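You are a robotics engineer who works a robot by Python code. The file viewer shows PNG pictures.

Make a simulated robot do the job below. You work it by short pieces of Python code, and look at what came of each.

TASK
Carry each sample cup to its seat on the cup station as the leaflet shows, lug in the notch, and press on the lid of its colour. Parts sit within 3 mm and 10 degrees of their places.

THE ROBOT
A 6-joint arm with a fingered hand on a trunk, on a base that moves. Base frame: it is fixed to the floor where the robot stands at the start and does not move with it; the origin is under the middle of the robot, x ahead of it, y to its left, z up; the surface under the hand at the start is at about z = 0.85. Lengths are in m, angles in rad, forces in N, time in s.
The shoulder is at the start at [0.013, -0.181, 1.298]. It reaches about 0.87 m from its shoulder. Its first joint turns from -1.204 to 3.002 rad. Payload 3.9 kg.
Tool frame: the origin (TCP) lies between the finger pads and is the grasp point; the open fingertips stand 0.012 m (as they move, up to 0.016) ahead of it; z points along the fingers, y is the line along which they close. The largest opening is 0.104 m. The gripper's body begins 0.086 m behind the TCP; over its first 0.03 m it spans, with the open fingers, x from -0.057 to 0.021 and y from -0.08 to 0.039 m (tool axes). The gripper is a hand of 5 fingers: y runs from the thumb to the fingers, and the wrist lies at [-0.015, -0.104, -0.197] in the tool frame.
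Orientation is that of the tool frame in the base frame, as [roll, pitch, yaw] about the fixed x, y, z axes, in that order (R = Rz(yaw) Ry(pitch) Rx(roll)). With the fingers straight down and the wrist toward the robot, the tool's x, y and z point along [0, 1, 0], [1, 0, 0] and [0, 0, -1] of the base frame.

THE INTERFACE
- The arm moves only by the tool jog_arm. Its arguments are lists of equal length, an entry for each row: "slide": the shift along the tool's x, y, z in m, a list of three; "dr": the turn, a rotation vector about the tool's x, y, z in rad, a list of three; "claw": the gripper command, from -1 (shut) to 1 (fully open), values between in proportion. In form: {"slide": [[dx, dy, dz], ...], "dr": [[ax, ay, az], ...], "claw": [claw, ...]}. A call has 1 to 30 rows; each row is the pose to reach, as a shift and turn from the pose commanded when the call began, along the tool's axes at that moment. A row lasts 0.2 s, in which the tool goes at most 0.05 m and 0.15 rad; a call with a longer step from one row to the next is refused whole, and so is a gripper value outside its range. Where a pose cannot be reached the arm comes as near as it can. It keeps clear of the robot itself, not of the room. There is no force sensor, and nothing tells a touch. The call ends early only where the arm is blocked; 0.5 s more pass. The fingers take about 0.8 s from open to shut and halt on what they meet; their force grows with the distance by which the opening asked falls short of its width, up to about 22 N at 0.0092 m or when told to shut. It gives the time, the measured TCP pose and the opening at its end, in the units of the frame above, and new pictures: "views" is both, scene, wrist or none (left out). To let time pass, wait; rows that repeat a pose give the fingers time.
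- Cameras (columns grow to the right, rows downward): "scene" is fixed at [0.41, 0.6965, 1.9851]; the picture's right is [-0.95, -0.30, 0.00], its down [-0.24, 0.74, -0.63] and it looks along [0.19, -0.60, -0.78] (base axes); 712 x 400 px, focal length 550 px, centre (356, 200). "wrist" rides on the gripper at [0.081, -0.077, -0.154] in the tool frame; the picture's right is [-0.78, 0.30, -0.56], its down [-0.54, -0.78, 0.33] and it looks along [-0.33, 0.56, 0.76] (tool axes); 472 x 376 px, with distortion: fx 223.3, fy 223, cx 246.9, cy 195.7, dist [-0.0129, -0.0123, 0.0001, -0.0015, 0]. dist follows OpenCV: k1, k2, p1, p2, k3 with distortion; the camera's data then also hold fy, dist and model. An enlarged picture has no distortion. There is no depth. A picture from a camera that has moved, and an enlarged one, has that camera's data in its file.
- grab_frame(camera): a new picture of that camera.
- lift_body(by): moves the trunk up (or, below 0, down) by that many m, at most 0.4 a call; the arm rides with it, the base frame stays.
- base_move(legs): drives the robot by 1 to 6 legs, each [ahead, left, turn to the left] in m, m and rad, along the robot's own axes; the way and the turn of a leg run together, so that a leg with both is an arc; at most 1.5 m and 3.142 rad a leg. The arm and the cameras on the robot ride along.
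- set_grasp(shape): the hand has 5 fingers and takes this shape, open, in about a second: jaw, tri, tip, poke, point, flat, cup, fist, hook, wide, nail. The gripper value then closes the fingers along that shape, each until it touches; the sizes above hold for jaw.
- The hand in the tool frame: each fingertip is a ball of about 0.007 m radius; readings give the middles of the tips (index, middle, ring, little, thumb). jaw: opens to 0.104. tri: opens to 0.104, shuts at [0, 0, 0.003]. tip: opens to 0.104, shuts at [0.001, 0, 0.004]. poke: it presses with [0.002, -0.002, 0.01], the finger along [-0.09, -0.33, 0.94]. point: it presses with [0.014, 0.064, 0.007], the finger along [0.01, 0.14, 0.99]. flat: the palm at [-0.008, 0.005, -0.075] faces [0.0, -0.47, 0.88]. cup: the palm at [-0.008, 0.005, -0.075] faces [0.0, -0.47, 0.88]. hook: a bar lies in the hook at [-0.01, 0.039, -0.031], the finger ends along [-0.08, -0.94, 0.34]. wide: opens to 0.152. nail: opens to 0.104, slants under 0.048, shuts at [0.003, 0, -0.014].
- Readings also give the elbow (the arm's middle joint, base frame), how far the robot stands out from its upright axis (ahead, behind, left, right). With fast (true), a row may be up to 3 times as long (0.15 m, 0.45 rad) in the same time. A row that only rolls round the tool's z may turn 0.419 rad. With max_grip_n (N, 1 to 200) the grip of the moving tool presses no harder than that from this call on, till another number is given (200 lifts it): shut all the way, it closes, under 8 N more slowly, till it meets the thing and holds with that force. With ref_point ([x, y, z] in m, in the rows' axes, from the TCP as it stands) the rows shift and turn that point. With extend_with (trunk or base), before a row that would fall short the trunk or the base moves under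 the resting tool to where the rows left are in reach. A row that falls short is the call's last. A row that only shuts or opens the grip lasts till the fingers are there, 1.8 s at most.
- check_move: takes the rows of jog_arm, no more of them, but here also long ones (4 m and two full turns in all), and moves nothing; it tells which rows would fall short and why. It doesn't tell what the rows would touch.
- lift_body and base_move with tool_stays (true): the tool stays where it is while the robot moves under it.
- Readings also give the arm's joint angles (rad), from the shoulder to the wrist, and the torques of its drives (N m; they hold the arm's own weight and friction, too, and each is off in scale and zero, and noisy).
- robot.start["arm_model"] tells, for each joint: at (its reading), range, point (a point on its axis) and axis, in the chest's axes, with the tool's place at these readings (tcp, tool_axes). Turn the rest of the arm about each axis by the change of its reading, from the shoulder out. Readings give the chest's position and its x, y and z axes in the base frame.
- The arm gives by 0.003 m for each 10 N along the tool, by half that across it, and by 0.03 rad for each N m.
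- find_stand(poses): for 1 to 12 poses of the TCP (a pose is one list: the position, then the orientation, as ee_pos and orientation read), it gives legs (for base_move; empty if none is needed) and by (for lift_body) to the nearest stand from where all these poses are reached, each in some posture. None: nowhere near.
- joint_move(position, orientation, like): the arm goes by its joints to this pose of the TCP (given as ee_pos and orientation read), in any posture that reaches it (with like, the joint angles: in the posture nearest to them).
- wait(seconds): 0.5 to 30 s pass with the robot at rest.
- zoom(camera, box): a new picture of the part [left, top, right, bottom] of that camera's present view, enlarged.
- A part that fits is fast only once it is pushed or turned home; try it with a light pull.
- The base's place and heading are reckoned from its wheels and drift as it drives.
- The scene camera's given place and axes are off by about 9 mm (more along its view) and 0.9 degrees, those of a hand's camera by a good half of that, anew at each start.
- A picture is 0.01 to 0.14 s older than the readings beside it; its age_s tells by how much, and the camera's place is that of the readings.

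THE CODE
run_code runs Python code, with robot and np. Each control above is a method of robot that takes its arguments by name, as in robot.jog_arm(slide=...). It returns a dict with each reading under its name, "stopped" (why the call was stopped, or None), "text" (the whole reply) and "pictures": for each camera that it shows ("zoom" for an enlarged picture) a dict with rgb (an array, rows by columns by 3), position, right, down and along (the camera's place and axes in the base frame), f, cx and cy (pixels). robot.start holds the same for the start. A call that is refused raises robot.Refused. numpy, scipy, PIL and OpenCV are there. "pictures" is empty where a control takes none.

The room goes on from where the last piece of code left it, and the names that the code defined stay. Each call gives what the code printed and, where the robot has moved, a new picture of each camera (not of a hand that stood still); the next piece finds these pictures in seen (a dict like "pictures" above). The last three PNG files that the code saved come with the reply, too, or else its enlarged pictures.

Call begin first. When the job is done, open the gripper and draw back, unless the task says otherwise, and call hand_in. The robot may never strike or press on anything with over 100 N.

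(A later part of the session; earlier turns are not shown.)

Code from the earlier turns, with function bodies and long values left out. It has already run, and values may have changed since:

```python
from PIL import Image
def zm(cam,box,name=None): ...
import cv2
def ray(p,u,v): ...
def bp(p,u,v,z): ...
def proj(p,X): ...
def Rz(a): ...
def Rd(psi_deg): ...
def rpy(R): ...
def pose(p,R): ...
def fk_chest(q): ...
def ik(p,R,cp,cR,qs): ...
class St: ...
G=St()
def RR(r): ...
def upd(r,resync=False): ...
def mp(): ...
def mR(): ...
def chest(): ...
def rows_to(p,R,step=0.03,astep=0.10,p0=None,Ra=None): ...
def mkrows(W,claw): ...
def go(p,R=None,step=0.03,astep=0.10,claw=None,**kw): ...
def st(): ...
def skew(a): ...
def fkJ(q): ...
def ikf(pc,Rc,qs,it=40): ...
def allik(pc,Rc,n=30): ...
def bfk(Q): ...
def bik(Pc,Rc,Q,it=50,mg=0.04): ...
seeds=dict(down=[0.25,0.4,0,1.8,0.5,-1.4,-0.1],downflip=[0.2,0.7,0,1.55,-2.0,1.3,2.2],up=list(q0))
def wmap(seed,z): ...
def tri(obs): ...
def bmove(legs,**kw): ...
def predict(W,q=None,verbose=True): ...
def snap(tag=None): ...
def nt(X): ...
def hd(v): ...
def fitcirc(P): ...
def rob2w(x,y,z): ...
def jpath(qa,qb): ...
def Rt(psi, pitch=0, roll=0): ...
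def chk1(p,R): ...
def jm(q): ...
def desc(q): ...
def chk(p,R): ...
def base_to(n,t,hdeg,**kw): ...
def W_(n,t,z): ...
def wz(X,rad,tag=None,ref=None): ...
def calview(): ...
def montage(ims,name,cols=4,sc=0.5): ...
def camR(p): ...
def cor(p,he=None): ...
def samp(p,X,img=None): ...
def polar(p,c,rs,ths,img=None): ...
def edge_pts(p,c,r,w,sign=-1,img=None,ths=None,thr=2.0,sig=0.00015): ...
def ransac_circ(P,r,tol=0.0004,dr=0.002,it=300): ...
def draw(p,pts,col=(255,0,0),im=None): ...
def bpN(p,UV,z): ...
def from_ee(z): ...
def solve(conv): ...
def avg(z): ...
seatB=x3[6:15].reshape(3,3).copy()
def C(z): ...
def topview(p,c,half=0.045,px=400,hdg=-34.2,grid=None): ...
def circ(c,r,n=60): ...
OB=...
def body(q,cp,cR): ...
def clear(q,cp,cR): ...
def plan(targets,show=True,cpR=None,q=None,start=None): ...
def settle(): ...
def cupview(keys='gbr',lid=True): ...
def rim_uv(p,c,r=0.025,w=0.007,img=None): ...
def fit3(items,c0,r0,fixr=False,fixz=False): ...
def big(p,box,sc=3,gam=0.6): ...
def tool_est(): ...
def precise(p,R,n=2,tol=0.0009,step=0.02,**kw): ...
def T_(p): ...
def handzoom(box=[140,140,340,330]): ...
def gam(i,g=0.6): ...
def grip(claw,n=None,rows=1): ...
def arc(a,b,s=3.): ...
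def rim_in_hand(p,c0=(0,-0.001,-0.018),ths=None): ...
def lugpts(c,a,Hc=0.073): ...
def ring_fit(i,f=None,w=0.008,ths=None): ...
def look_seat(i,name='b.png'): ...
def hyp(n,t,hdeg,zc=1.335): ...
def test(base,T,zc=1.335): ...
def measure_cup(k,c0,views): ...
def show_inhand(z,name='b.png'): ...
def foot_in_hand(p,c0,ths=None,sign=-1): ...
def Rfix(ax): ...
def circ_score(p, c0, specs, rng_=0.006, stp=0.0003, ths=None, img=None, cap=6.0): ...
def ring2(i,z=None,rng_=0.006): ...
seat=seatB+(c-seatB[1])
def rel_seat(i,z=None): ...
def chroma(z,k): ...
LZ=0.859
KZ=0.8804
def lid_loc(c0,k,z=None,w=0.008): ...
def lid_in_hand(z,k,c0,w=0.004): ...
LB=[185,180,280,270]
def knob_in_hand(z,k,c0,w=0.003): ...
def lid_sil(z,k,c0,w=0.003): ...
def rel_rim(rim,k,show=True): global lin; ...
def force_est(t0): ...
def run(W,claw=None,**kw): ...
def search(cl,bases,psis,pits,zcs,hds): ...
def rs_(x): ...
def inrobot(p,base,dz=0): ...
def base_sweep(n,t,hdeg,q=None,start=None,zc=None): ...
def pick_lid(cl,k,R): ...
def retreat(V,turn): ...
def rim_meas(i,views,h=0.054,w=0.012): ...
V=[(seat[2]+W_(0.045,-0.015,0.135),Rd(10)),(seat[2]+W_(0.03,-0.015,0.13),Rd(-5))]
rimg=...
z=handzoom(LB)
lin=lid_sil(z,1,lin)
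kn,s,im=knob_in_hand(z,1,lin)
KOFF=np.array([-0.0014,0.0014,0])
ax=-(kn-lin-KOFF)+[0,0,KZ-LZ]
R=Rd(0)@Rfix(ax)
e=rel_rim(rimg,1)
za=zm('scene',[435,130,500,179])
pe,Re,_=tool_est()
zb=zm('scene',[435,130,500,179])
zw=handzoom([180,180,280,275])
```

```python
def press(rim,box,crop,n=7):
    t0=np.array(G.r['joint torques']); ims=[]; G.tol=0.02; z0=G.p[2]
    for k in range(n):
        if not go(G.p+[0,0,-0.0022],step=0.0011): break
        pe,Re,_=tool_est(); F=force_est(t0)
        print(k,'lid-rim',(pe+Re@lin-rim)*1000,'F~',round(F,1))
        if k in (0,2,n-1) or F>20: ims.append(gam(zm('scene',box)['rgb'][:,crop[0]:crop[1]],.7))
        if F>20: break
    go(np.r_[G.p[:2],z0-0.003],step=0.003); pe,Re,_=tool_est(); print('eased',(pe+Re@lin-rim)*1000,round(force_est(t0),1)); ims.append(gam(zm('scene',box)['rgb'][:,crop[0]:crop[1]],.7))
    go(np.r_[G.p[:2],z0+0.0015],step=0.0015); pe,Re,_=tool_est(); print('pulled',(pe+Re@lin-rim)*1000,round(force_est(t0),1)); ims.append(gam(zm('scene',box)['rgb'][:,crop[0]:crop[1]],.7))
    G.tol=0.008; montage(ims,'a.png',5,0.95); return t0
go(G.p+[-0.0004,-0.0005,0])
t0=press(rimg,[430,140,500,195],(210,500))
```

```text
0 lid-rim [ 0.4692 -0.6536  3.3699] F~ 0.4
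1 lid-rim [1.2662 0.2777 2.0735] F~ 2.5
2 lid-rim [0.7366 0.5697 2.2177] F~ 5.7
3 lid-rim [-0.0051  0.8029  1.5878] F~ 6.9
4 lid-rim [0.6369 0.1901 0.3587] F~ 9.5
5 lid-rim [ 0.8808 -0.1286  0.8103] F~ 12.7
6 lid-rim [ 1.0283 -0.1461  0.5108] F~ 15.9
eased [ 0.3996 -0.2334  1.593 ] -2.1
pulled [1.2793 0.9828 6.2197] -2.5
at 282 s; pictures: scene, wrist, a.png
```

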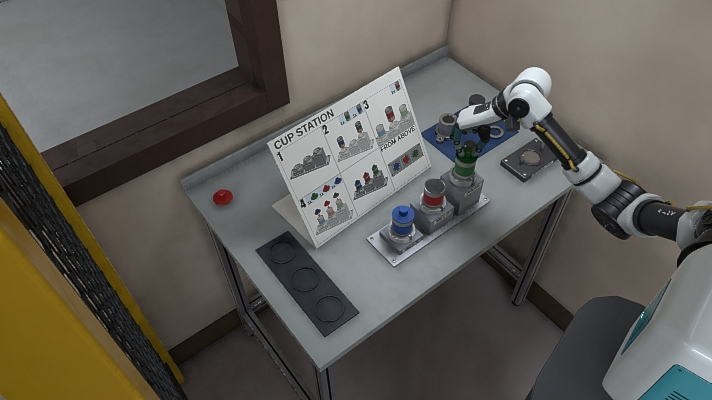

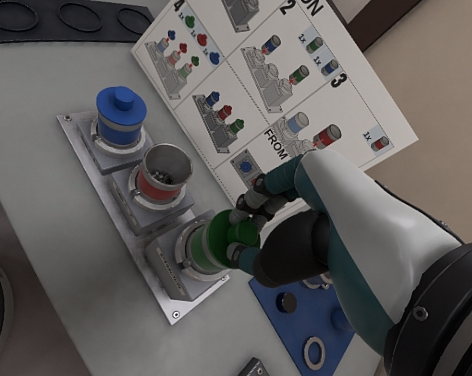

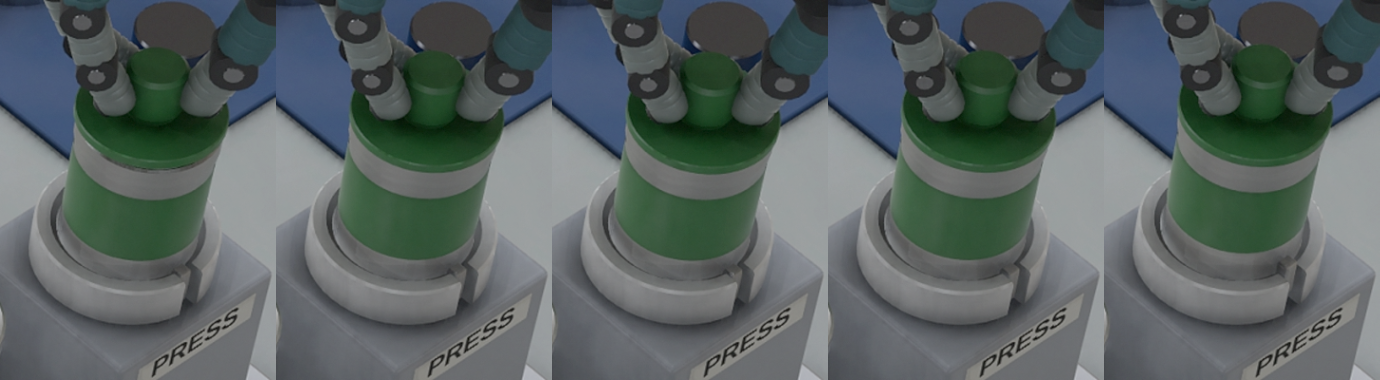

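```python
go(G.p+[0,0,-0.0075],step=0.002); pe,Re,_=tool_est(); print((pe+Re@lin-rimg)*1000,round(force_est(t0),1))
go(G.p+[0,0,0.002]); grip(-0.5); grip(-0.2)
go(G.p+[0,0,0.03],step=0.01); go(G.p+[0,0,0.045],Rd(0),step=0.025); settle()
OB['seats'][2]=(0.543,0.04,1.046)
zm('scene',[375,135,500,255],'a.png')
clr=W_(0.936,0.535,LZ)
for b in [(0.155,0.325,36),(0.155,0.325,42),(0.16,0.33,40)]:
  for zc in (1.335,1.28):
    for ps in (-50,-60):
        print(zc,ps,end=' '); test(b,[(W_(0.80,0.57,1.02),Rd(-35)),(clr+W_(-0.03,0.015,0.09),Rd(ps)),(clr+[0,0,0.05],Rd(ps)),(clr+[0,0,0.0175],Rd(ps))],zc)
```

```text
[1.4334 0.3187 1.5097] 1.7
width 0.0262 [[0.0095, 0.0199, 0.0041], [-0.0092, 0.0198, 0.0044], [-0.0246, -0.0061, -0.0585], [-0.0362, -0.0076, -0.0638], [0.0006, -0.0205, 0.002]]
width 0.0393 [[0.0083, 0.0278, 0.0041], [-0.0089, 0.0278, 0.0036], [-0.0251, -0.0075, -0.0558], [-0.0356, -0.0079, -0.0621], [-0.0001, -0.0283, 0.0028]]
1.335 -50 (0.155, 0.325, 36) ikerr 0.0001 jointmargin 0.29 sv 0.028 q [ 0.71  0.57  0.    0.47 -0.19 -1.    1.25] [(0.038, 'leaflet', 'fore'), (0.049, 'o0', 'elbow'), (0.061, 'table', 'knuck')]
1.335 -60 (0.155, 0.325, 36) ikerr 0.0089 jointmargin 0.29 sv 0.016 q [ 0.79  0.54  0.    0.37 -0.26 -1.06  1.39] [(0.049, 'o0', 'elbow'), (0.056, 'leaflet', 'fore'), (0.061, 'table', 'knuck')]
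1.28 -50 (0.155, 0.325, 36) ikerr 0.0000 jointmargin 0.16 sv 0.052 q [ 0.62  0.63  0.    0.78 -0.09 -1.23  1.19] [(0.022, 'o0', 'elbow'), (0.026, 'leaflet', 'fore'), (0.061, 'table', 'knuck')]
1.28 -60 (0.155, 0.325, 36) ikerr 0.0000 jointmargin 0.16 sv 0.039 q [ 0.74  0.59  0.    0.62 -0.2  -1.26  1.34] [(0.022, 'o0', 'elbow'), (0.043, 'leaflet', 'fore'), (0.061, 'table', 'knuck')]
1.335 -50 (0.155, 0.325, 42) ikerr 0.0000 jointmargin 0.33 sv 0.042 q [ 0.49  0.7   0.    0.69 -0.01 -1.1   1.3 ] [(0.03, 'leaflet', 'fore'), (0.061, 'table', 'knuck'), (0.084, 'o0', 'elbow')]
1.335 -60 (0.155, 0.325, 42) ikerr 0.0001 jointmargin 0.33 sv 0.028 q [ 0.63  0.66  0.    0.5  -0.12 -1.12  1.43] [(0.05, 'leaflet', 'fore'), (0.061, 'table', 'knuck'), (0.082, 'o0', 'elbow')]
1.28 -50 (0.155, 0.325, 42) ikerr 0.0000 jointmargin 0.24 sv 0.026 q [ 0.41  0.78  0.    0.94  0.09 -1.29  1.29] [(0.016, 'leaflet', 'fore'), (0.058, 'o0', 'elbow'), (0.061, 'table', 'knuck')]
1.28 -60 (0.155, 0.325, 42) ikerr 0.0000 jointmargin 0.24 sv 0.026 q [ 0.53  0.73  0.    0.81 -0.01 -1.34  1.4 ] [(0.031, 'leaflet', 'fore'), (0.055, 'o0', 'elbow'), (0.061, 'table', 'knuck')]
1.335 -50 (0.16, 0.33, 40) ikerr 0.0001 jointmargin 0.29 sv 0.047 q [ 0.5   0.67  0.    0.72 -0.04 -1.11  1.29] [(0.029, 'leaflet', 'fore'), (0.061, 'table', 'knuck'), (0.073, 'o0', 'elbow')]
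1.335 -60 (0.16, 0.33, 40) ikerr 0.0001 jointmargin 0.29 sv 0.032 q [ 0.63  0.63  0.    0.54 -0.15 -1.14  1.43] [(0.049, 'leaflet', 'fore'), (0.061, 'table', 'knuck'), (0.071, 'o0', 'elbow')]
1.28 -50 (0.16, 0.33, 40) ikerr 0.0002 jointmargin 0.18 sv 0.037 q [ 0.44  0.74  0.    0.95  0.05 -1.3   1.27] [(0.015, 'leaflet', 'fore'), (0.047, 'o0', 'elbow'), (0.061, 'table', 'knuck')]
1.28 -60 (0.16, 0.33, 40) ikerr 0.0002 jointmargin 0.18 sv 0.037 q [ 0.54  0.7   0.    0.82 -0.05 -1.35  1.38] [(0.031, 'leaflet', 'fore'), (0.045, 'o0', 'elbow'), (0.061, 'table', 'knuck')]
at 289 s; pictures: scene, wrist, a.png
```

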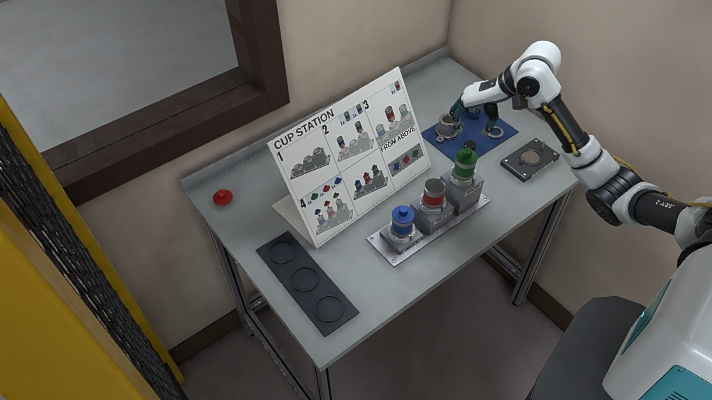

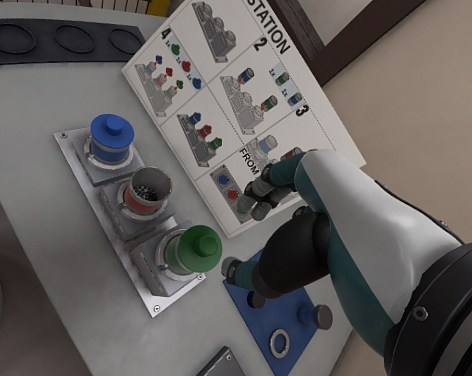

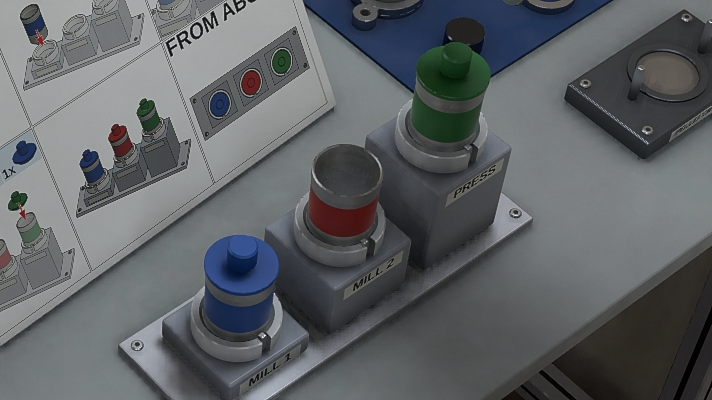

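```python
go(G.p+[0,0,0.005],Rd(-25))
base_sweep(-0.07,0.255,22); base_to(-0.07,0.255,22); print(nt(mp()))
V=[(W_(0.58,0.29,1.10),Rd(-22))]
if plan(V):
    go(*V[0]); base_sweep(-0.07,0.255,42); base_to(-0.07,0.255,42); print(nt(mp()))
    base_sweep(0.155,0.325,42)
```

```text
sweep [(0.115, 'o2', 'knuck'), (0.158, 'o0', 'elbow'), (0.161, 'o1', 'elbow')] tcp end [0.5319 0.5028 1.1258]
t 292.9 p [0.7235 0.1124 1.1204] err mm [0. 0. 0.] rot err deg [0. 0. 0.] w 0.0394 q [0.613, 0.447, 0.0, 1.81, 0.394, -1.756, 0.171] chest [0.0613, 0.2407, 1.3361] base [0.0871, 0.2567, 0.376]
[0.5352 0.4996 1.1204]
ikerr 0.0568 jointmargin 0.27 sv 0.002 q [-0.26  1.61  0.    2.1   0.9  -1.23  1.44] [(0.123, 'o2', 'elbow'), (0.141, 'o1', 'elbow'), (0.154, 'o0', 'elbow')]
at 293 s; pictures: scene, wrist
```

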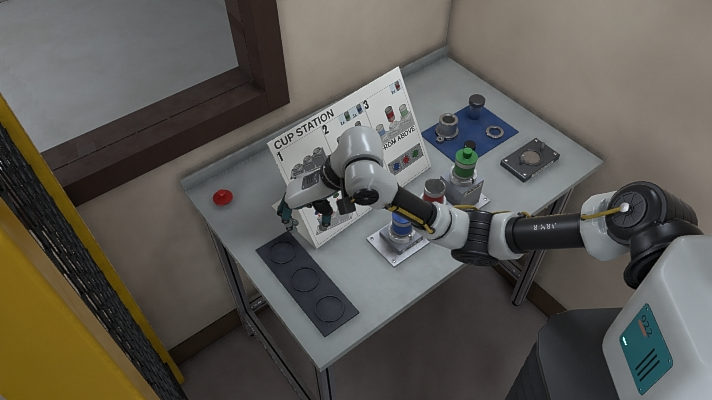

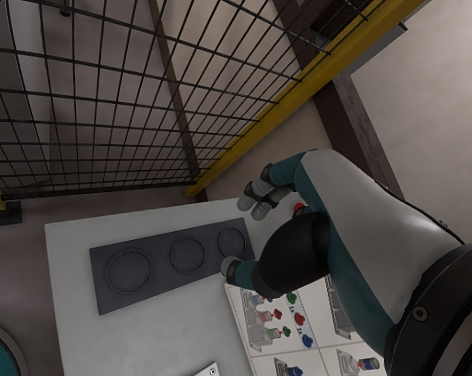

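```python
def stay_sweep(b0,b1,T,q=None,zc=1.335):
    best={}; err=0; sv=9; q=np.array(G.r['joint angles'] if q is None else q)
    for s in np.linspace(0,1,15):
        b=np.array(b0)+(np.array(b1)-b0)*s; cp,cR=hyp(*b,zc); q,e=ikf(cR.T@(T[0]-cp),cR.T@T[1],q,80); err=max(err,e); sv=min(sv,np.linalg.svd(fkJ(q)[2],compute_uv=False)[-1])
        for k,v in clear(q,cp,cR).items():
            if v[0]<best.get(k,(9,))[0]: best[k]=v
    print('err %.4f sv %.3f'%(err,sv),np.round(q,2),sorted([(v[0],k,v[1]) for k,v in best.items()])[:3])
base_sweep(0.10,0.32,22)
Tm1=(W_(0.85,0.57,0.99),Rd(-38))
test((0.10,0.32,22),[(W_(0.705,0.565,1.12),Rd(16)),(W_(0.77,0.57,1.04),Rd(-25)),Tm1])
stay_sweep((0.10,0.32,22),(0.10,0.32,42),Tm1,seeds['down']); stay_sweep((0.10,0.32,42),(0.155,0.325,42),Tm1,seeds['down'])
```

```text
sweep [(0.072, 'o0', 'elbow'), (0.115, 'o1', 'elbow'), (0.14, 'leaflet', 'knuck')] tcp end [0.7018 0.5672 1.1268]
(0.1, 0.32, 22) ikerr 0.0001 jointmargin 0.26 sv 0.056 q [ 0.9   0.29  0.    0.73 -0.31 -1.22  0.9 ] [(0.069, 'o0', 'elbow'), (0.076, 'leaflet', 'knuck'), (0.111, 'o1', 'elbow')]
err 0.0000 sv 0.056 [ 0.35  0.83  0.    1.23  0.19 -1.42  1.16] [(0.079, 'leaflet', 'hand'), (0.096, 'o0', 'elbow'), (0.141, 'o1', 'elbow')]
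err 0.0003 sv 0.058 [ 0.16  0.86  0.    1.52  0.23 -1.55  1.32] [(0.079, 'leaflet', 'hand'), (0.086, 'o0', 'elbow'), (0.115, 'o1', 'elbow')]
at 293 s; pictures: none, as the robot has not moved
```

```python
base_to(0.10,0.32,22); print(nt(mp()))
V=[(W_(0.77,0.57,1.04),Rd(-25)),Tm1]
if plan(V):
    for T in V: go(*T)
    h=G.r['robot x, y, heading'][2]
    r=bmove([[0,0,float(np.radians(42)-h)]],tool_stays=True); print(nt(mp()),r['stopped'])
    f=snap(); cr_,s,im2=lid_loc(clr,0,w=0.012); print(nt(cr_),s); Image.fromarray(im2).save('a.png')
    b=np.array(G.r['robot x, y, heading']); print('base',nt(np.r_[b[:2],0]),np.degrees(b[2]))
```

```text
t 295.0 p [0.8978 0.0617 1.1189] err mm [0. 0. 0.] rot err deg [0. 0. 0.] w 0.0394 q [0.613, 0.447, 0.0, 1.806, 0.396, -1.756, 0.171] chest [0.2363, 0.1897, 1.3347] base [0.2567, 0.2088, 0.375]
[0.7078 0.5556 1.1189]
ikerr 0.0001 jointmargin 0.29 sv 0.053 q [ 0.93  0.28  0.    0.69 -0.33 -1.21  0.9 ] [(0.066, 'o0', 'elbow'), (0.076, 'leaflet', 'knuck'), (0.109, 'o1', 'elbow')]
t 302.1 p [ 1.0243 -0.0021  0.9897] err mm [0. 0. 0.] rot err deg [0. 0. 0.] w 0.0394 q [0.361, 0.824, 0.0, 1.257, 0.175, -1.44, 1.157] chest [0.242, 0.18, 1.3341] base [0.2587, 0.2025, 0.741]
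[0.8483 0.5739 0.9897] None
[0.9326 0.5412 0.859 ] 0.7890058158318081
base [0.1001 0.3129 0.    ] 42.456172619194
at 302 s; pictures: scene, wrist, a.png
```

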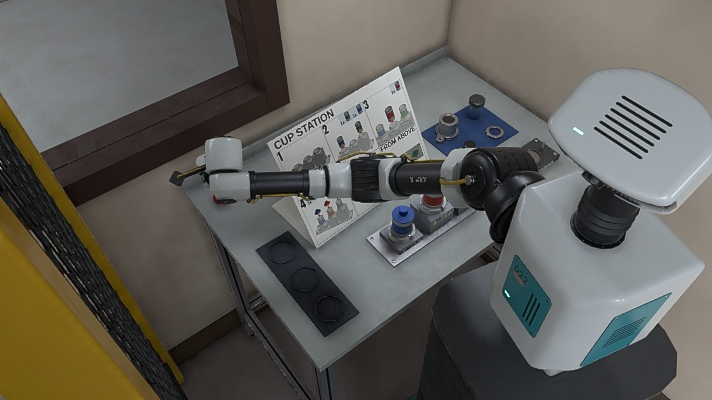

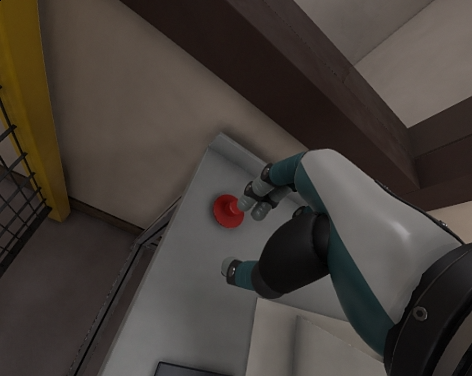

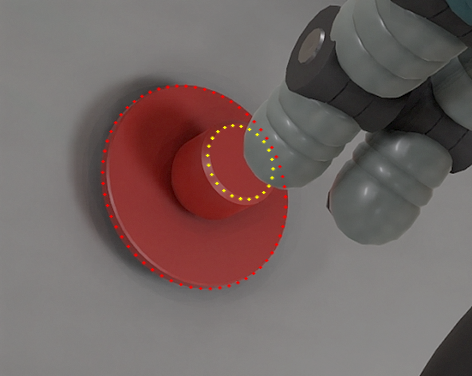

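```python
r=base_to(0.152,0.330,np.degrees(G.r['robot x, y, heading'][2]),tool_stays=True); print(r['stopped'],nt(mp()))
b=np.array(G.r['robot x, y, heading']); print('base',nt(np.r_[b[:2],0]),np.degrees(b[2]))
f=snap(); cr_,s,im2=lid_loc(cr_,0,w=0.008); print(nt(cr_),s)
for ps in (-46,-50,-54):
    plan([(cr_+W_(-0.03,0.012,0.09),Rd(ps)),(cr_+[0,0,0.05],Rd(ps)),(cr_+[0,0,0.0175],Rd(ps))])
print(chk(cr_+[0,0,0.0175],Rd(-50)))
zm('scene',[160,100,420,260],'b.png');
```

```text
t 304.0 p [ 1.0222 -0.0025  0.9917] err mm [0. 0. 0.] rot err deg [0. 0. 0.] w 0.0394 q [0.12, 0.909, 0.0, 1.569, 0.271, -1.555, 1.356] chest [0.2925, 0.1654, 1.3364] base [0.3151, 0.1889, 0.737]
None [0.8468 0.5724 0.9917]
base [0.1544 0.3333 0.    ] 42.226989501141674
[0.9327 0.5402 0.859 ] 0.7609186972367535
ikerr 0.0000 jointmargin 0.51 sv 0.047 q [ 0.44  0.72  0.    0.74  0.03 -1.08  1.25] [(0.028, 'leaflet', 'fore'), (0.062, 'table', 'knuck'), (0.089, 'o0', 'elbow')]
ikerr 0.0001 jointmargin 0.50 sv 0.043 q [ 0.49  0.7   0.    0.69 -0.01 -1.1   1.3 ] [(0.036, 'leaflet', 'fore'), (0.062, 'table', 'knuck'), (0.089, 'o0', 'elbow')]
ikerr 0.0001 jointmargin 0.48 sv 0.037 q [ 0.54  0.69  0.    0.62 -0.05 -1.11  1.35] [(0.044, 'leaflet', 'fore'), (0.062, 'table', 'knuck'), (0.088, 'o0', 'elbow')]
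every row is in reach
at 304 s; pictures: scene, wrist, b.png
```

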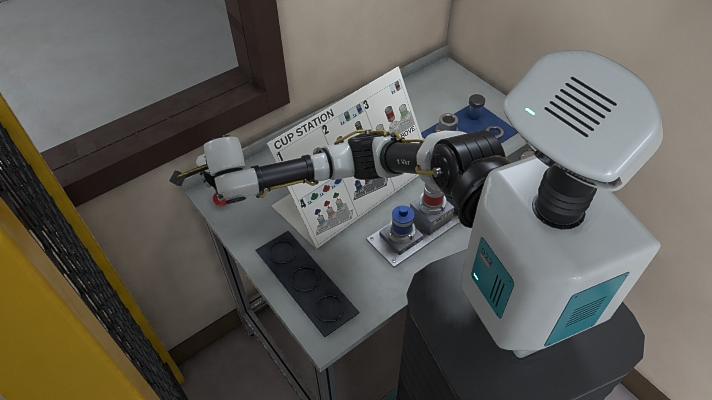

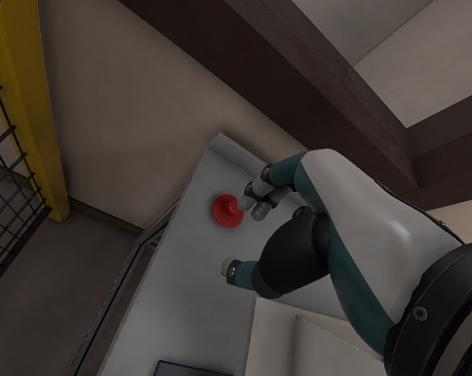

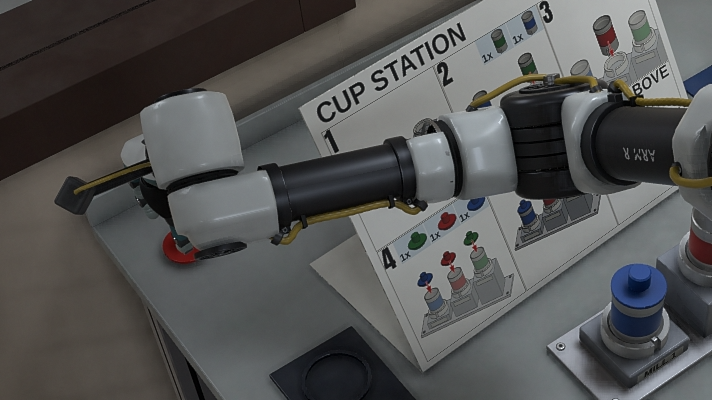

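```python
R=Rd(-51); G.off=np.zeros(3)
go(cr_+W_(-0.03,0.012,0.09),R,step=0.02,astep=0.07); precise(cr_+[0,0,0.056],R,n=2,step=0.015); settle()
c2,s,im2=lid_loc(cr_,0); print(nt(c2),(c2-cr_)*1000,s); Image.fromarray(im2).save('a.png')
zm('scene',[160,100,420,260],'b.png');
```

```text
err mm [-0.414  -0.2802 -0.5246] deg [0.2273 0.2428 0.2386] off [-1.8998 -0.503   0.1917]
[0.9329 0.5404 0.859 ] [0.2  0.04 0.  ] 0.7803940367026742
at 308 s; pictures: scene, wrist, a.png, b.png
```

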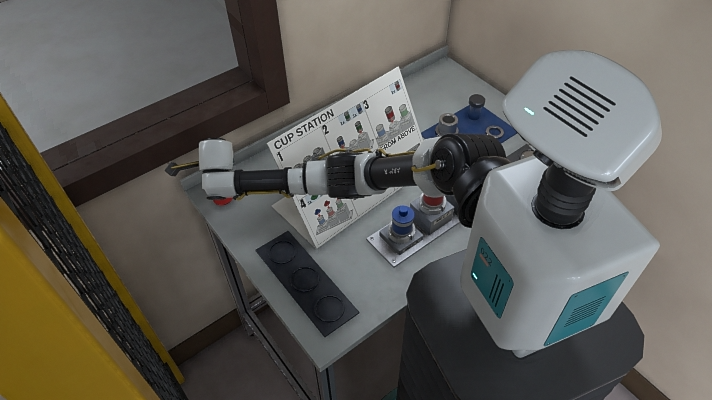

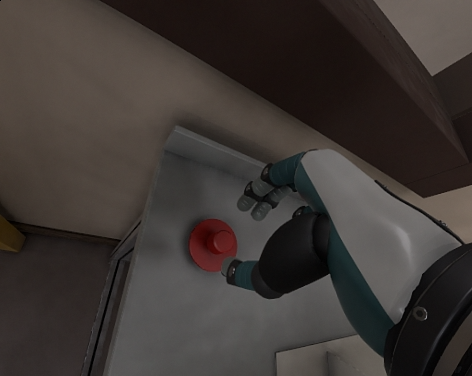

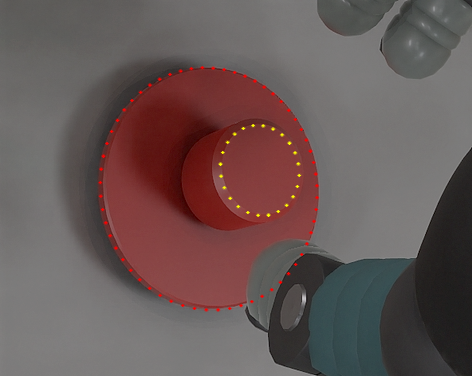

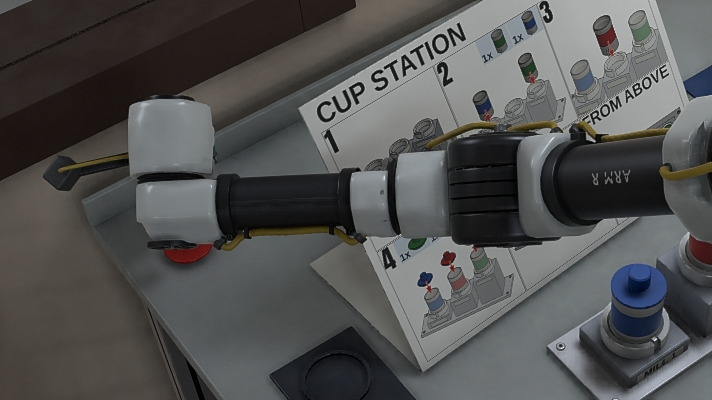

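```python
lin=pick_lid((c2+cr_)/2,0,R); zm('scene',[160,100,420,260],'b.png');
```

```text
err mm [0.1451 0.1131 0.5225] deg [0.163  0.2614 0.2848] off [-1.0195  0.4323 -0.0749]
err mm [-0.3199  0.6392 -0.5076] deg [0.1152 0.3645 0.2644] off [-1.0075  0.8206 -0.1264]
expected [-0.0001  0.0008  0.017 ] seen [-0.0004  0.0005  0.017 ]
width 0.0272 [[0.0085, 0.0212, 0.0045], [-0.0091, 0.0205, 0.0041], [-0.0244, -0.0068, -0.0549], [-0.0356, -0.0079, -0.0621], [-0.001, -0.0209, 0.0025]]
width 0.0151 [[0.0089, 0.0139, 0.0036], [-0.0091, 0.0148, 0.004], [-0.0239, -0.0069, -0.0599], [-0.0366, -0.0073, -0.0659], [0.0018, -0.0146, 0.0034]]
closed [-0.0011  0.003   0.017 ]
lifted [-0.0013  0.0029  0.017 ]
at 319 s; pictures: scene, wrist, a.png, b.png
```

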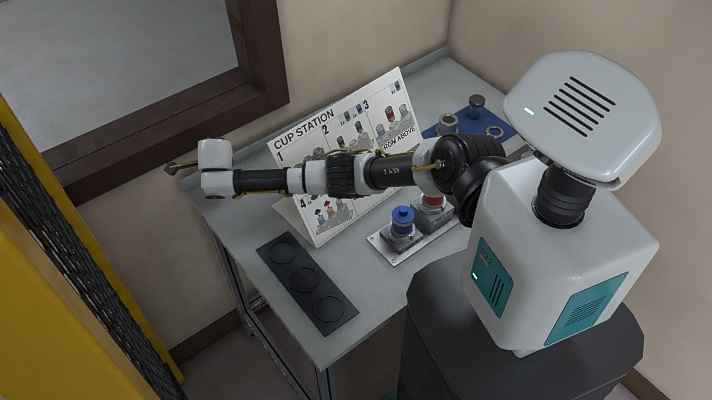

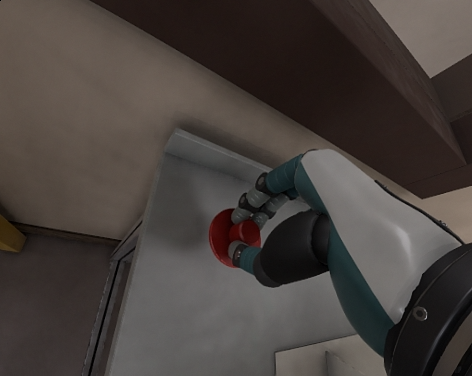

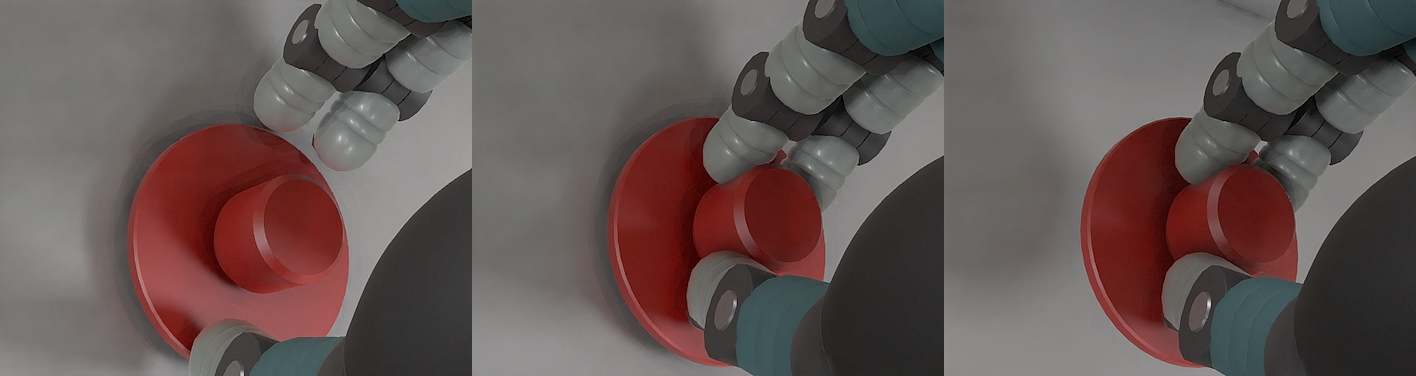

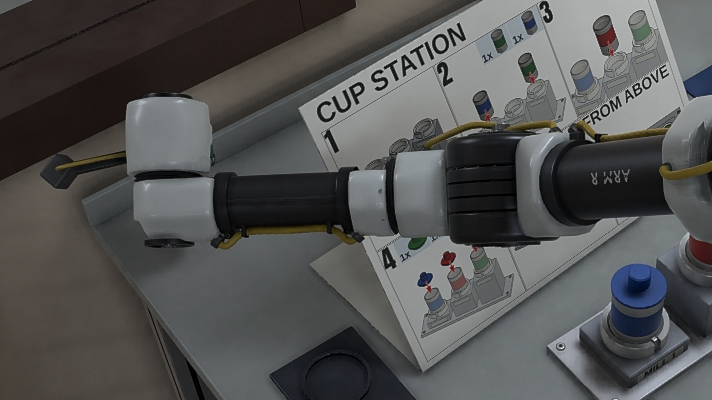

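```python
V=[(cr_+W_(-0.03,0.012,0.09),Rd(-51)),Tm1]
if plan(V):
    for T in V: go(*T,step=0.02,astep=0.07)
    r=base_to(0.10,0.315,np.degrees(G.r['robot x, y, heading'][2]),tool_stays=True)
    h=G.r['robot x, y, heading'][2]; r=bmove([[0,0,float(np.radians(25)-h)]],tool_stays=True); print(nt(mp()),r['stopped'])
    retreat([(W_(0.77,0.57,1.04),Rd(-25)),(W_(0.718,0.575,1.11),Rd(15))],-10)
```

```text
ikerr 0.0000 jointmargin 0.46 sv 0.054 q [ 0.13  0.91  0.    1.54  0.27 -1.54  1.35] [(0.049, 'leaflet', 'fore'), (0.088, 'o0', 'elbow'), (0.119, 'o1', 'elbow')]
t 323.2 p [ 1.0251 -0.006   0.9899] err mm [0. 0. 0.] rot err deg [0. 0. 0.] w 0.0149 q [0.389, 0.817, 0.0, 1.215, 0.159, -1.429, 1.141] chest [0.2372, 0.1811, 1.3353] base [0.2564, 0.2044, 0.739]
t 326.6 p [ 1.0275 -0.0064  0.989 ] err mm [0. 0. 0.] rot err deg [0. 0. 0.] w 0.0137 q [0.878, 0.346, 0.0, 0.768, -0.281, -1.253, 0.908] chest [0.2352, 0.1878, 1.3343] base [0.2587, 0.2048, 0.439]
[0.8533 0.5722 0.989 ] None
ikerr 0.0000 jointmargin 0.32 sv 0.074 q [ 0.59  0.52  0.    1.75  0.42 -1.69  0.22] [(0.067, 'o0', 'elbow'), (0.077, 'leaflet', 'knuck'), (0.108, 'o1', 'elbow')]
sweep [(0.073, 'o0', 'elbow'), (0.113, 'o1', 'elbow'), (0.139, 'leaflet', 'knuck')] tcp end [0.5454 0.5184 1.1158]
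t 332.9 p [0.7438 0.116  1.1106] err mm [0. 0. 0.] rot err deg [0. 0. 0.] w 0.015 q [0.59, 0.51, 0.0, 1.763, 0.403, -1.696, 0.218] chest [0.0632, 0.2332, 1.3342] base [0.0897, 0.2475, 0.437]
sweep [(0.113, 'o2', 'knuck'), (0.147, 'o0', 'elbow'), (0.15, 'o1', 'elbow')] tcp end [0.5848 0.1167 1.1146]
t 335.1 p [ 0.5538 -0.2346  1.1096] err mm [0. 0. 0.] rot err deg [0. 0. 0.] w 0.015 q [0.592, 0.508, 0.0, 1.763, 0.403, -1.698, 0.218] chest [0.0585, 0.2501, 1.3353] base [0.0846, 0.2502, -0.176]
[0.5898 0.1172 1.1096]
at 335 s; pictures: scene, wrist
```

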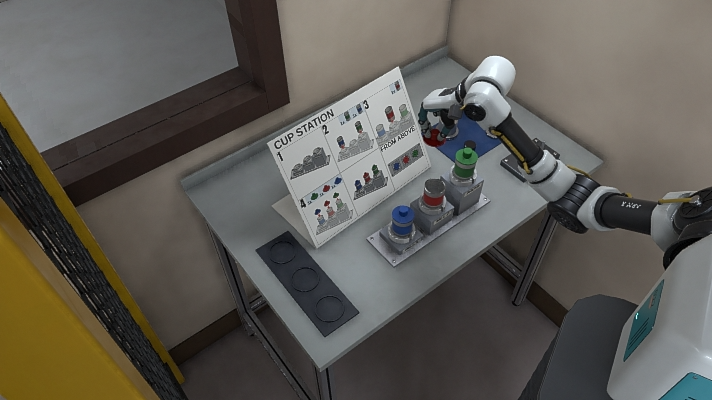

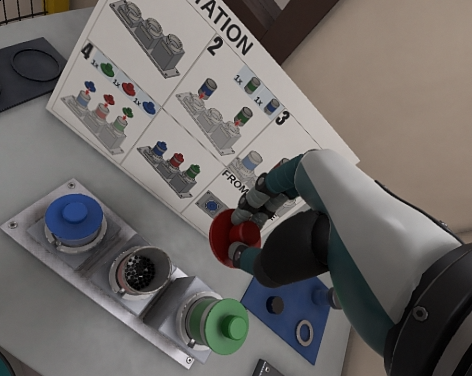

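```python
V=[(seat[1]+W_(0.045,0.0,0.16),Rd(12)),(seat[1]+W_(0.01,0.0,0.15),Rd(-15))]
if plan(V):
    rimr,ims=rim_meas(1,[None]+V); montage(ims,'c.png',3,1)
z=handzoom(LB); lin=lid_sil(z,0,lin); kn,s,im=knob_in_hand(z,0,lin); print(lin,kn,s,kn-lin,G.r['fingertips'])
Image.fromarray(cv2.resize(im,None,fx=2,fy=2,interpolation=cv2.INTER_CUBIC)).save('a.png')
```

```text
ikerr 0.0000 jointmargin 0.33 sv 0.070 q [ 0.45  0.5   0.    1.9   0.44 -1.68  0.22] [(0.084, 'o2', 'knuck'), (0.128, 'o1', 'knuck'), (0.157, 'leaflet', 'knuck')]
rim [0.5435 0.1428 0.9853] [ 4.2929  0.8022 52.2155] 0.026141804370052216 0.25323625293254814 [array([-0.1, -0.5]), array([0. , 0.2]), array([0.1, 0.2])]
[-0.0012  0.0025  0.017 ] [-0.0022  0.0033  0.017 ] 0.7643772991774971 [-0.001   0.0008  0.    ] [[0.009, 0.0125, 0.0028], [-0.0096, 0.0145, 0.003], [-0.0255, -0.005, -0.0645], [-0.0365, -0.006, -0.0703], [-0.0001, -0.0147, 0.0029]]
at 339 s; pictures: scene, wrist, c.png, a.png
```

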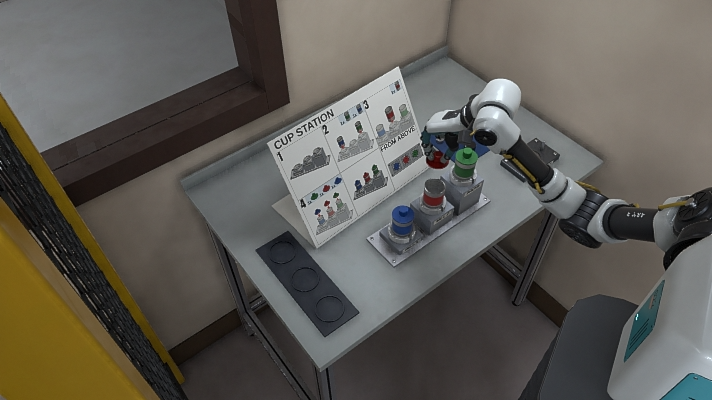

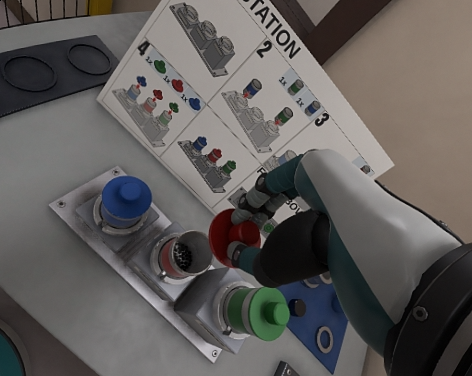

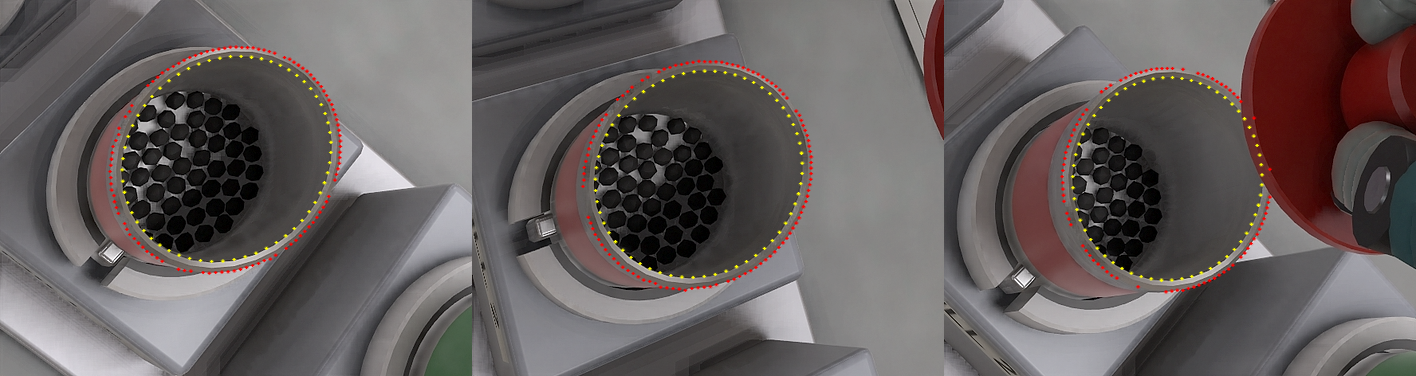

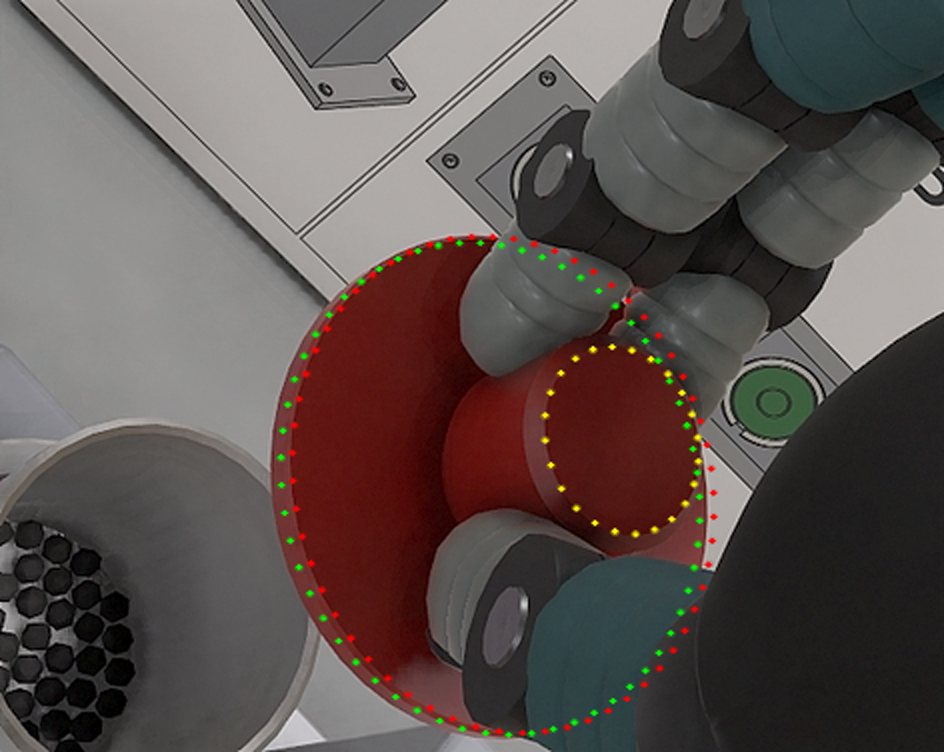

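```python
ax=-0.7*(kn-lin-KOFF)+[0,0,KZ-LZ]; print(ax)
rimr[2]=0.986
R=Rd(-15)@Rfix(ax); G.off=np.zeros(3)
if plan([(rimr+[0,0,0.04]-R@lin,R),(rimr-R@lin,R)]):
    go(rimr+[0,0,0.04]-R@lin,R,step=0.02,astep=0.08)
    precise(rimr+[0,0,0.015]-R@lin,R,step=0.01,n=2)
    e=rel_rim(rimr,0); go(G.p+[-0.7*e[0],-0.7*e[1],0.0105-e[2]],step=0.002); e=rel_rim(rimr,0)
    za=zm('scene',[400,160,470,215]); Image.fromarray(gam(za['rgb'],.7)).save('a.png')
```

```text
[-0.0003  0.0004  0.0214]
ikerr 0.0000 jointmargin 0.37 sv 0.072 q [ 0.31  0.44  0.    1.83  0.38 -1.5   0.2 ] [(0.022, 'o2', 'knuck'), (0.047, 'o1', 'knuck'), (0.096, 'o0', 'knuck')]
err mm [0.0796 0.5279 0.2843] deg [-0.0351  0.0282  0.1123] off [ 1.6784  0.3344 -0.5137]
lid - rim mm [-0.1371  0.1278 15.2853] rim shift [0.19 0.43 0.  ] 1.84 lin [-1.2046  2.5021 16.9888] [12.34, 5.36, 0.73, 5.59, -0.97, 0.51, -0.01]
lid - rim mm [-0.0816  1.0757 10.5735] rim shift [0.49 0.31 0.  ] 1.61 lin [-1.2346  2.4721 16.9888] [11.31, 5.29, 0.4, 5.78, -0.85, 0.63, 0.04]
at 343 s; pictures: scene, wrist, b.png, a.png
```

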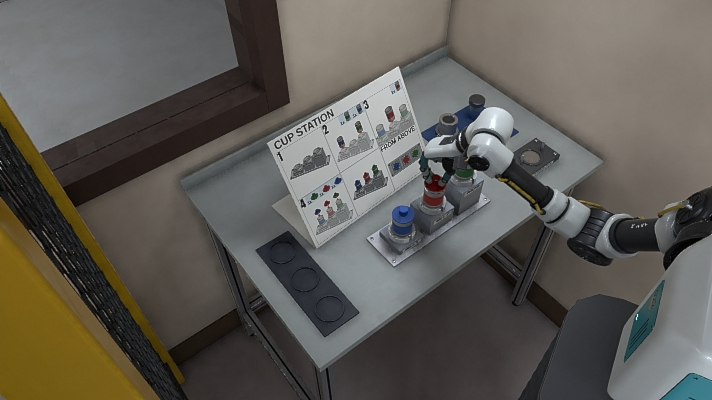

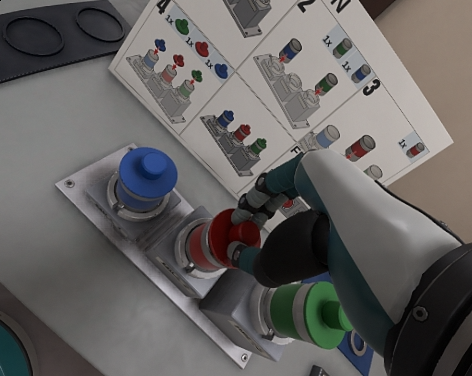

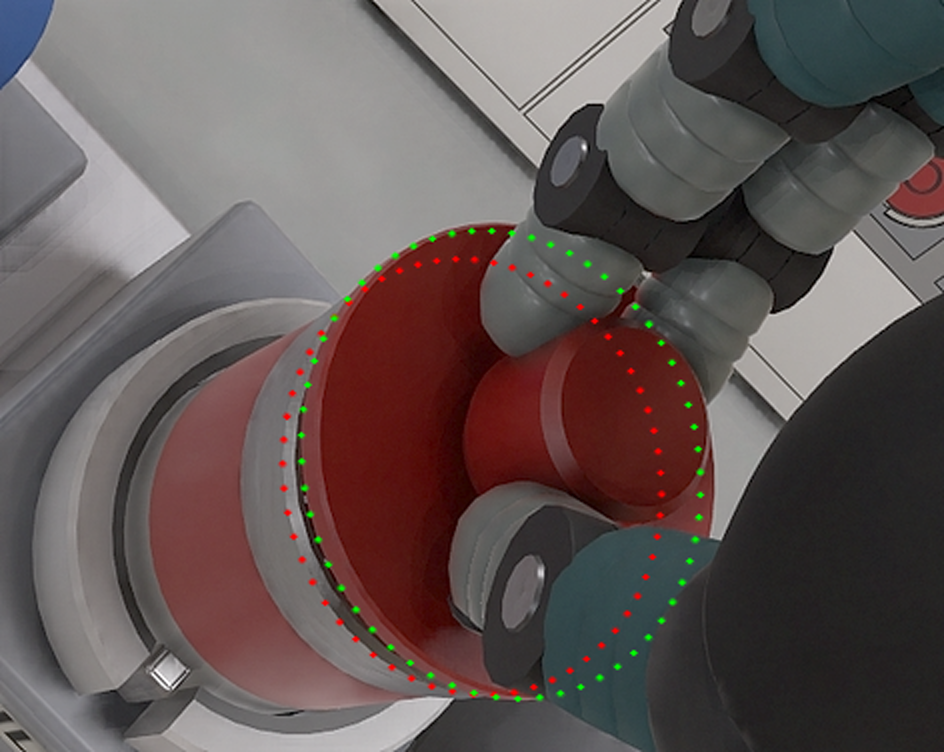

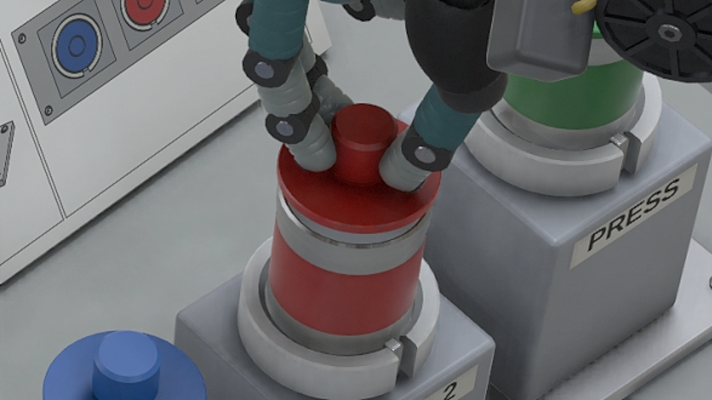

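```python
go(G.p+[0.0002,-0.0008,-0.0055],step=0.002); settle(); pe,Re,_=tool_est(); print((pe+Re@lin-rimr)*1000,G.r['joint torques'])
Image.fromarray(cv2.resize(gam(handzoom([180,180,280,275])['rgb'],.7),None,fx=1.5,fy=1.5)).save('b.png')
t0=press(rimr,[400,165,470,220],(205,495))
```

```text
[-0.1946  0.6734  5.7015] [12.27, 5.72, 0.71, 5.93, -0.87, 0.58, 0.06]
0 lid-rim [1.9075 0.3581 3.3632] F~ 0.6
1 lid-rim [ 1.0889 -0.2161  2.7169] F~ 3.3
2 lid-rim [ 1.1594 -0.2588  2.4016] F~ 5.9
3 lid-rim [-0.303   0.7741  0.6761] F~ 10.0
4 lid-rim [ 0.2331  0.6458 -0.0322] F~ 12.5
5 lid-rim [ 0.9633 -0.157   0.113 ] F~ 14.6
6 lid-rim [1.1881 0.4476 0.5559] F~ 16.5
eased [-0.2265 -0.305   1.672 ] 0.4
pulled [ 0.8508 -0.5338  4.8256] -1.9
at 351 s; pictures: scene, wrist, b.png, a.png
```

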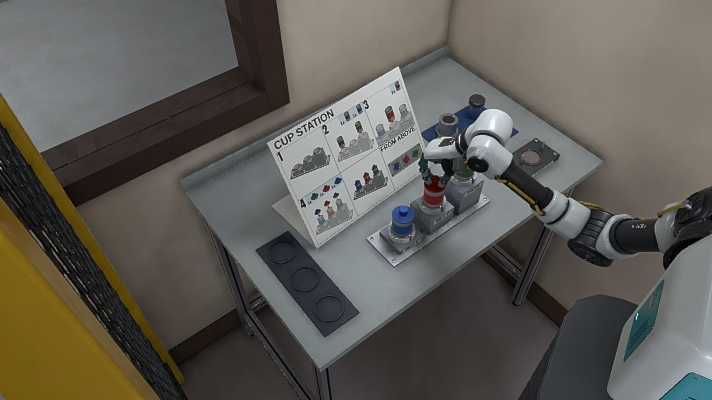

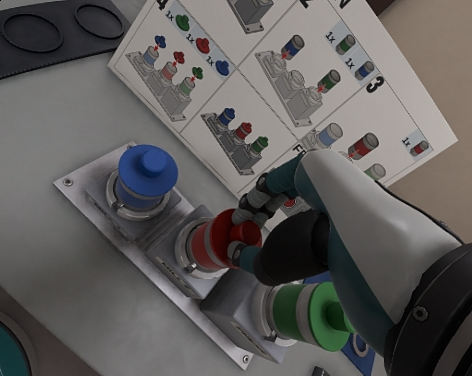

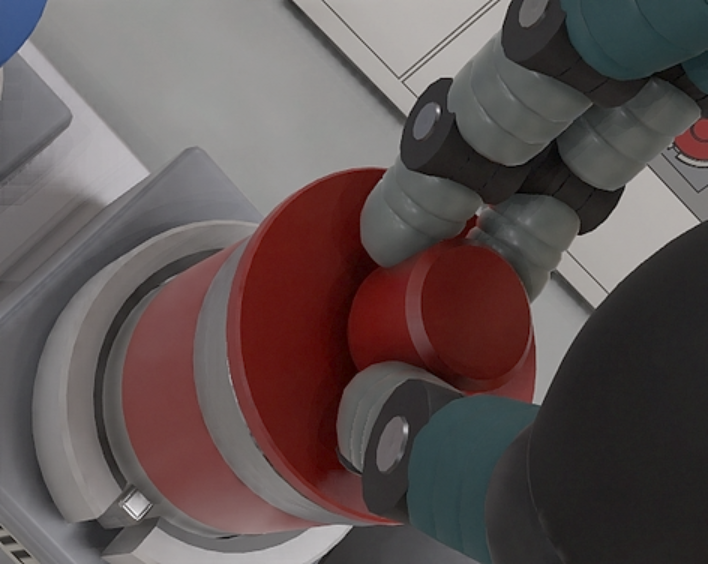

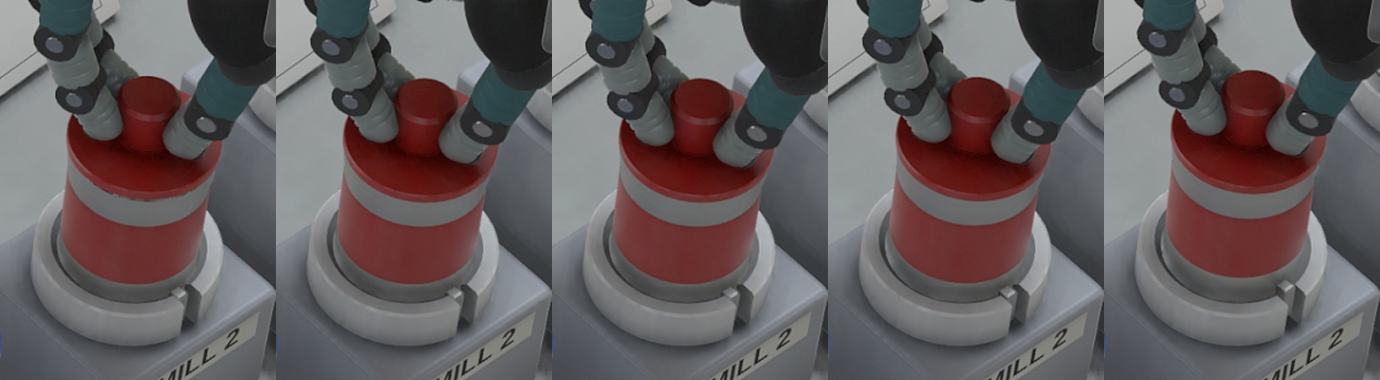

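```python
go(G.p+[0,0,-0.0075],step=0.002); pe,Re,_=tool_est(); print((pe+Re@lin-rimr)*1000,round(force_est(t0),1))
go(G.p+[0,0,0.002]); grip(-0.5); grip(-0.2)
go(G.p+[0,0,0.03],step=0.01); go(G.p+[0,0,0.09],Rd(-15),step=0.025)
OB['seats'][1]=(0.543,0.143,1.011)
seat=seatB+np.r_[(rimr-seatB[1])[:2],0]
V=[(W_(0.58,0.12,1.13),Rd(-15)),(W_(0.60,0.06,1.13),Rd(20)),(W_(0.58,0.02,1.13),Rd(-20)),(W_(0.60,0.02,1.14),Rd(-50))]
fin=[]
if plan(V):
    for T in V:
        go(*T); f=snap(); fin.append([wz(seat[i]+[0,0,0.035],0.055,i,f) for i in range(3)])
montage([gam(z['rgb'],.8) if z else np.zeros((376,472,3),np.uint8) for r in fin for z in r],'b.png',3,0.85)
```

```text
[-0.3391  0.0957  2.1122] 4.3
width 0.0267 [[0.0069, 0.02, 0.0041], [-0.0094, 0.0208, 0.0023], [-0.0248, -0.0078, -0.0581], [-0.0363, -0.0078, -0.0625], [0.0004, -0.0211, 0.0029]]
width 0.0394 [[0.0081, 0.0265, 0.0035], [-0.0078, 0.028, 0.0044], [-0.0249, -0.0069, -0.0551], [-0.0359, -0.0079, -0.0608], [0.0003, -0.0283, 0.0024]]
ikerr 0.0000 jointmargin 0.24 sv 0.047 q [ 0.62  0.65  0.    1.68  0.25 -1.76  0.59] [(0.124, 'o2', 'knuck'), (0.152, 'o1', 'knuck'), (0.164, 'leaflet', 'knuck')]
at 364 s; pictures: scene, wrist, b.png
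```

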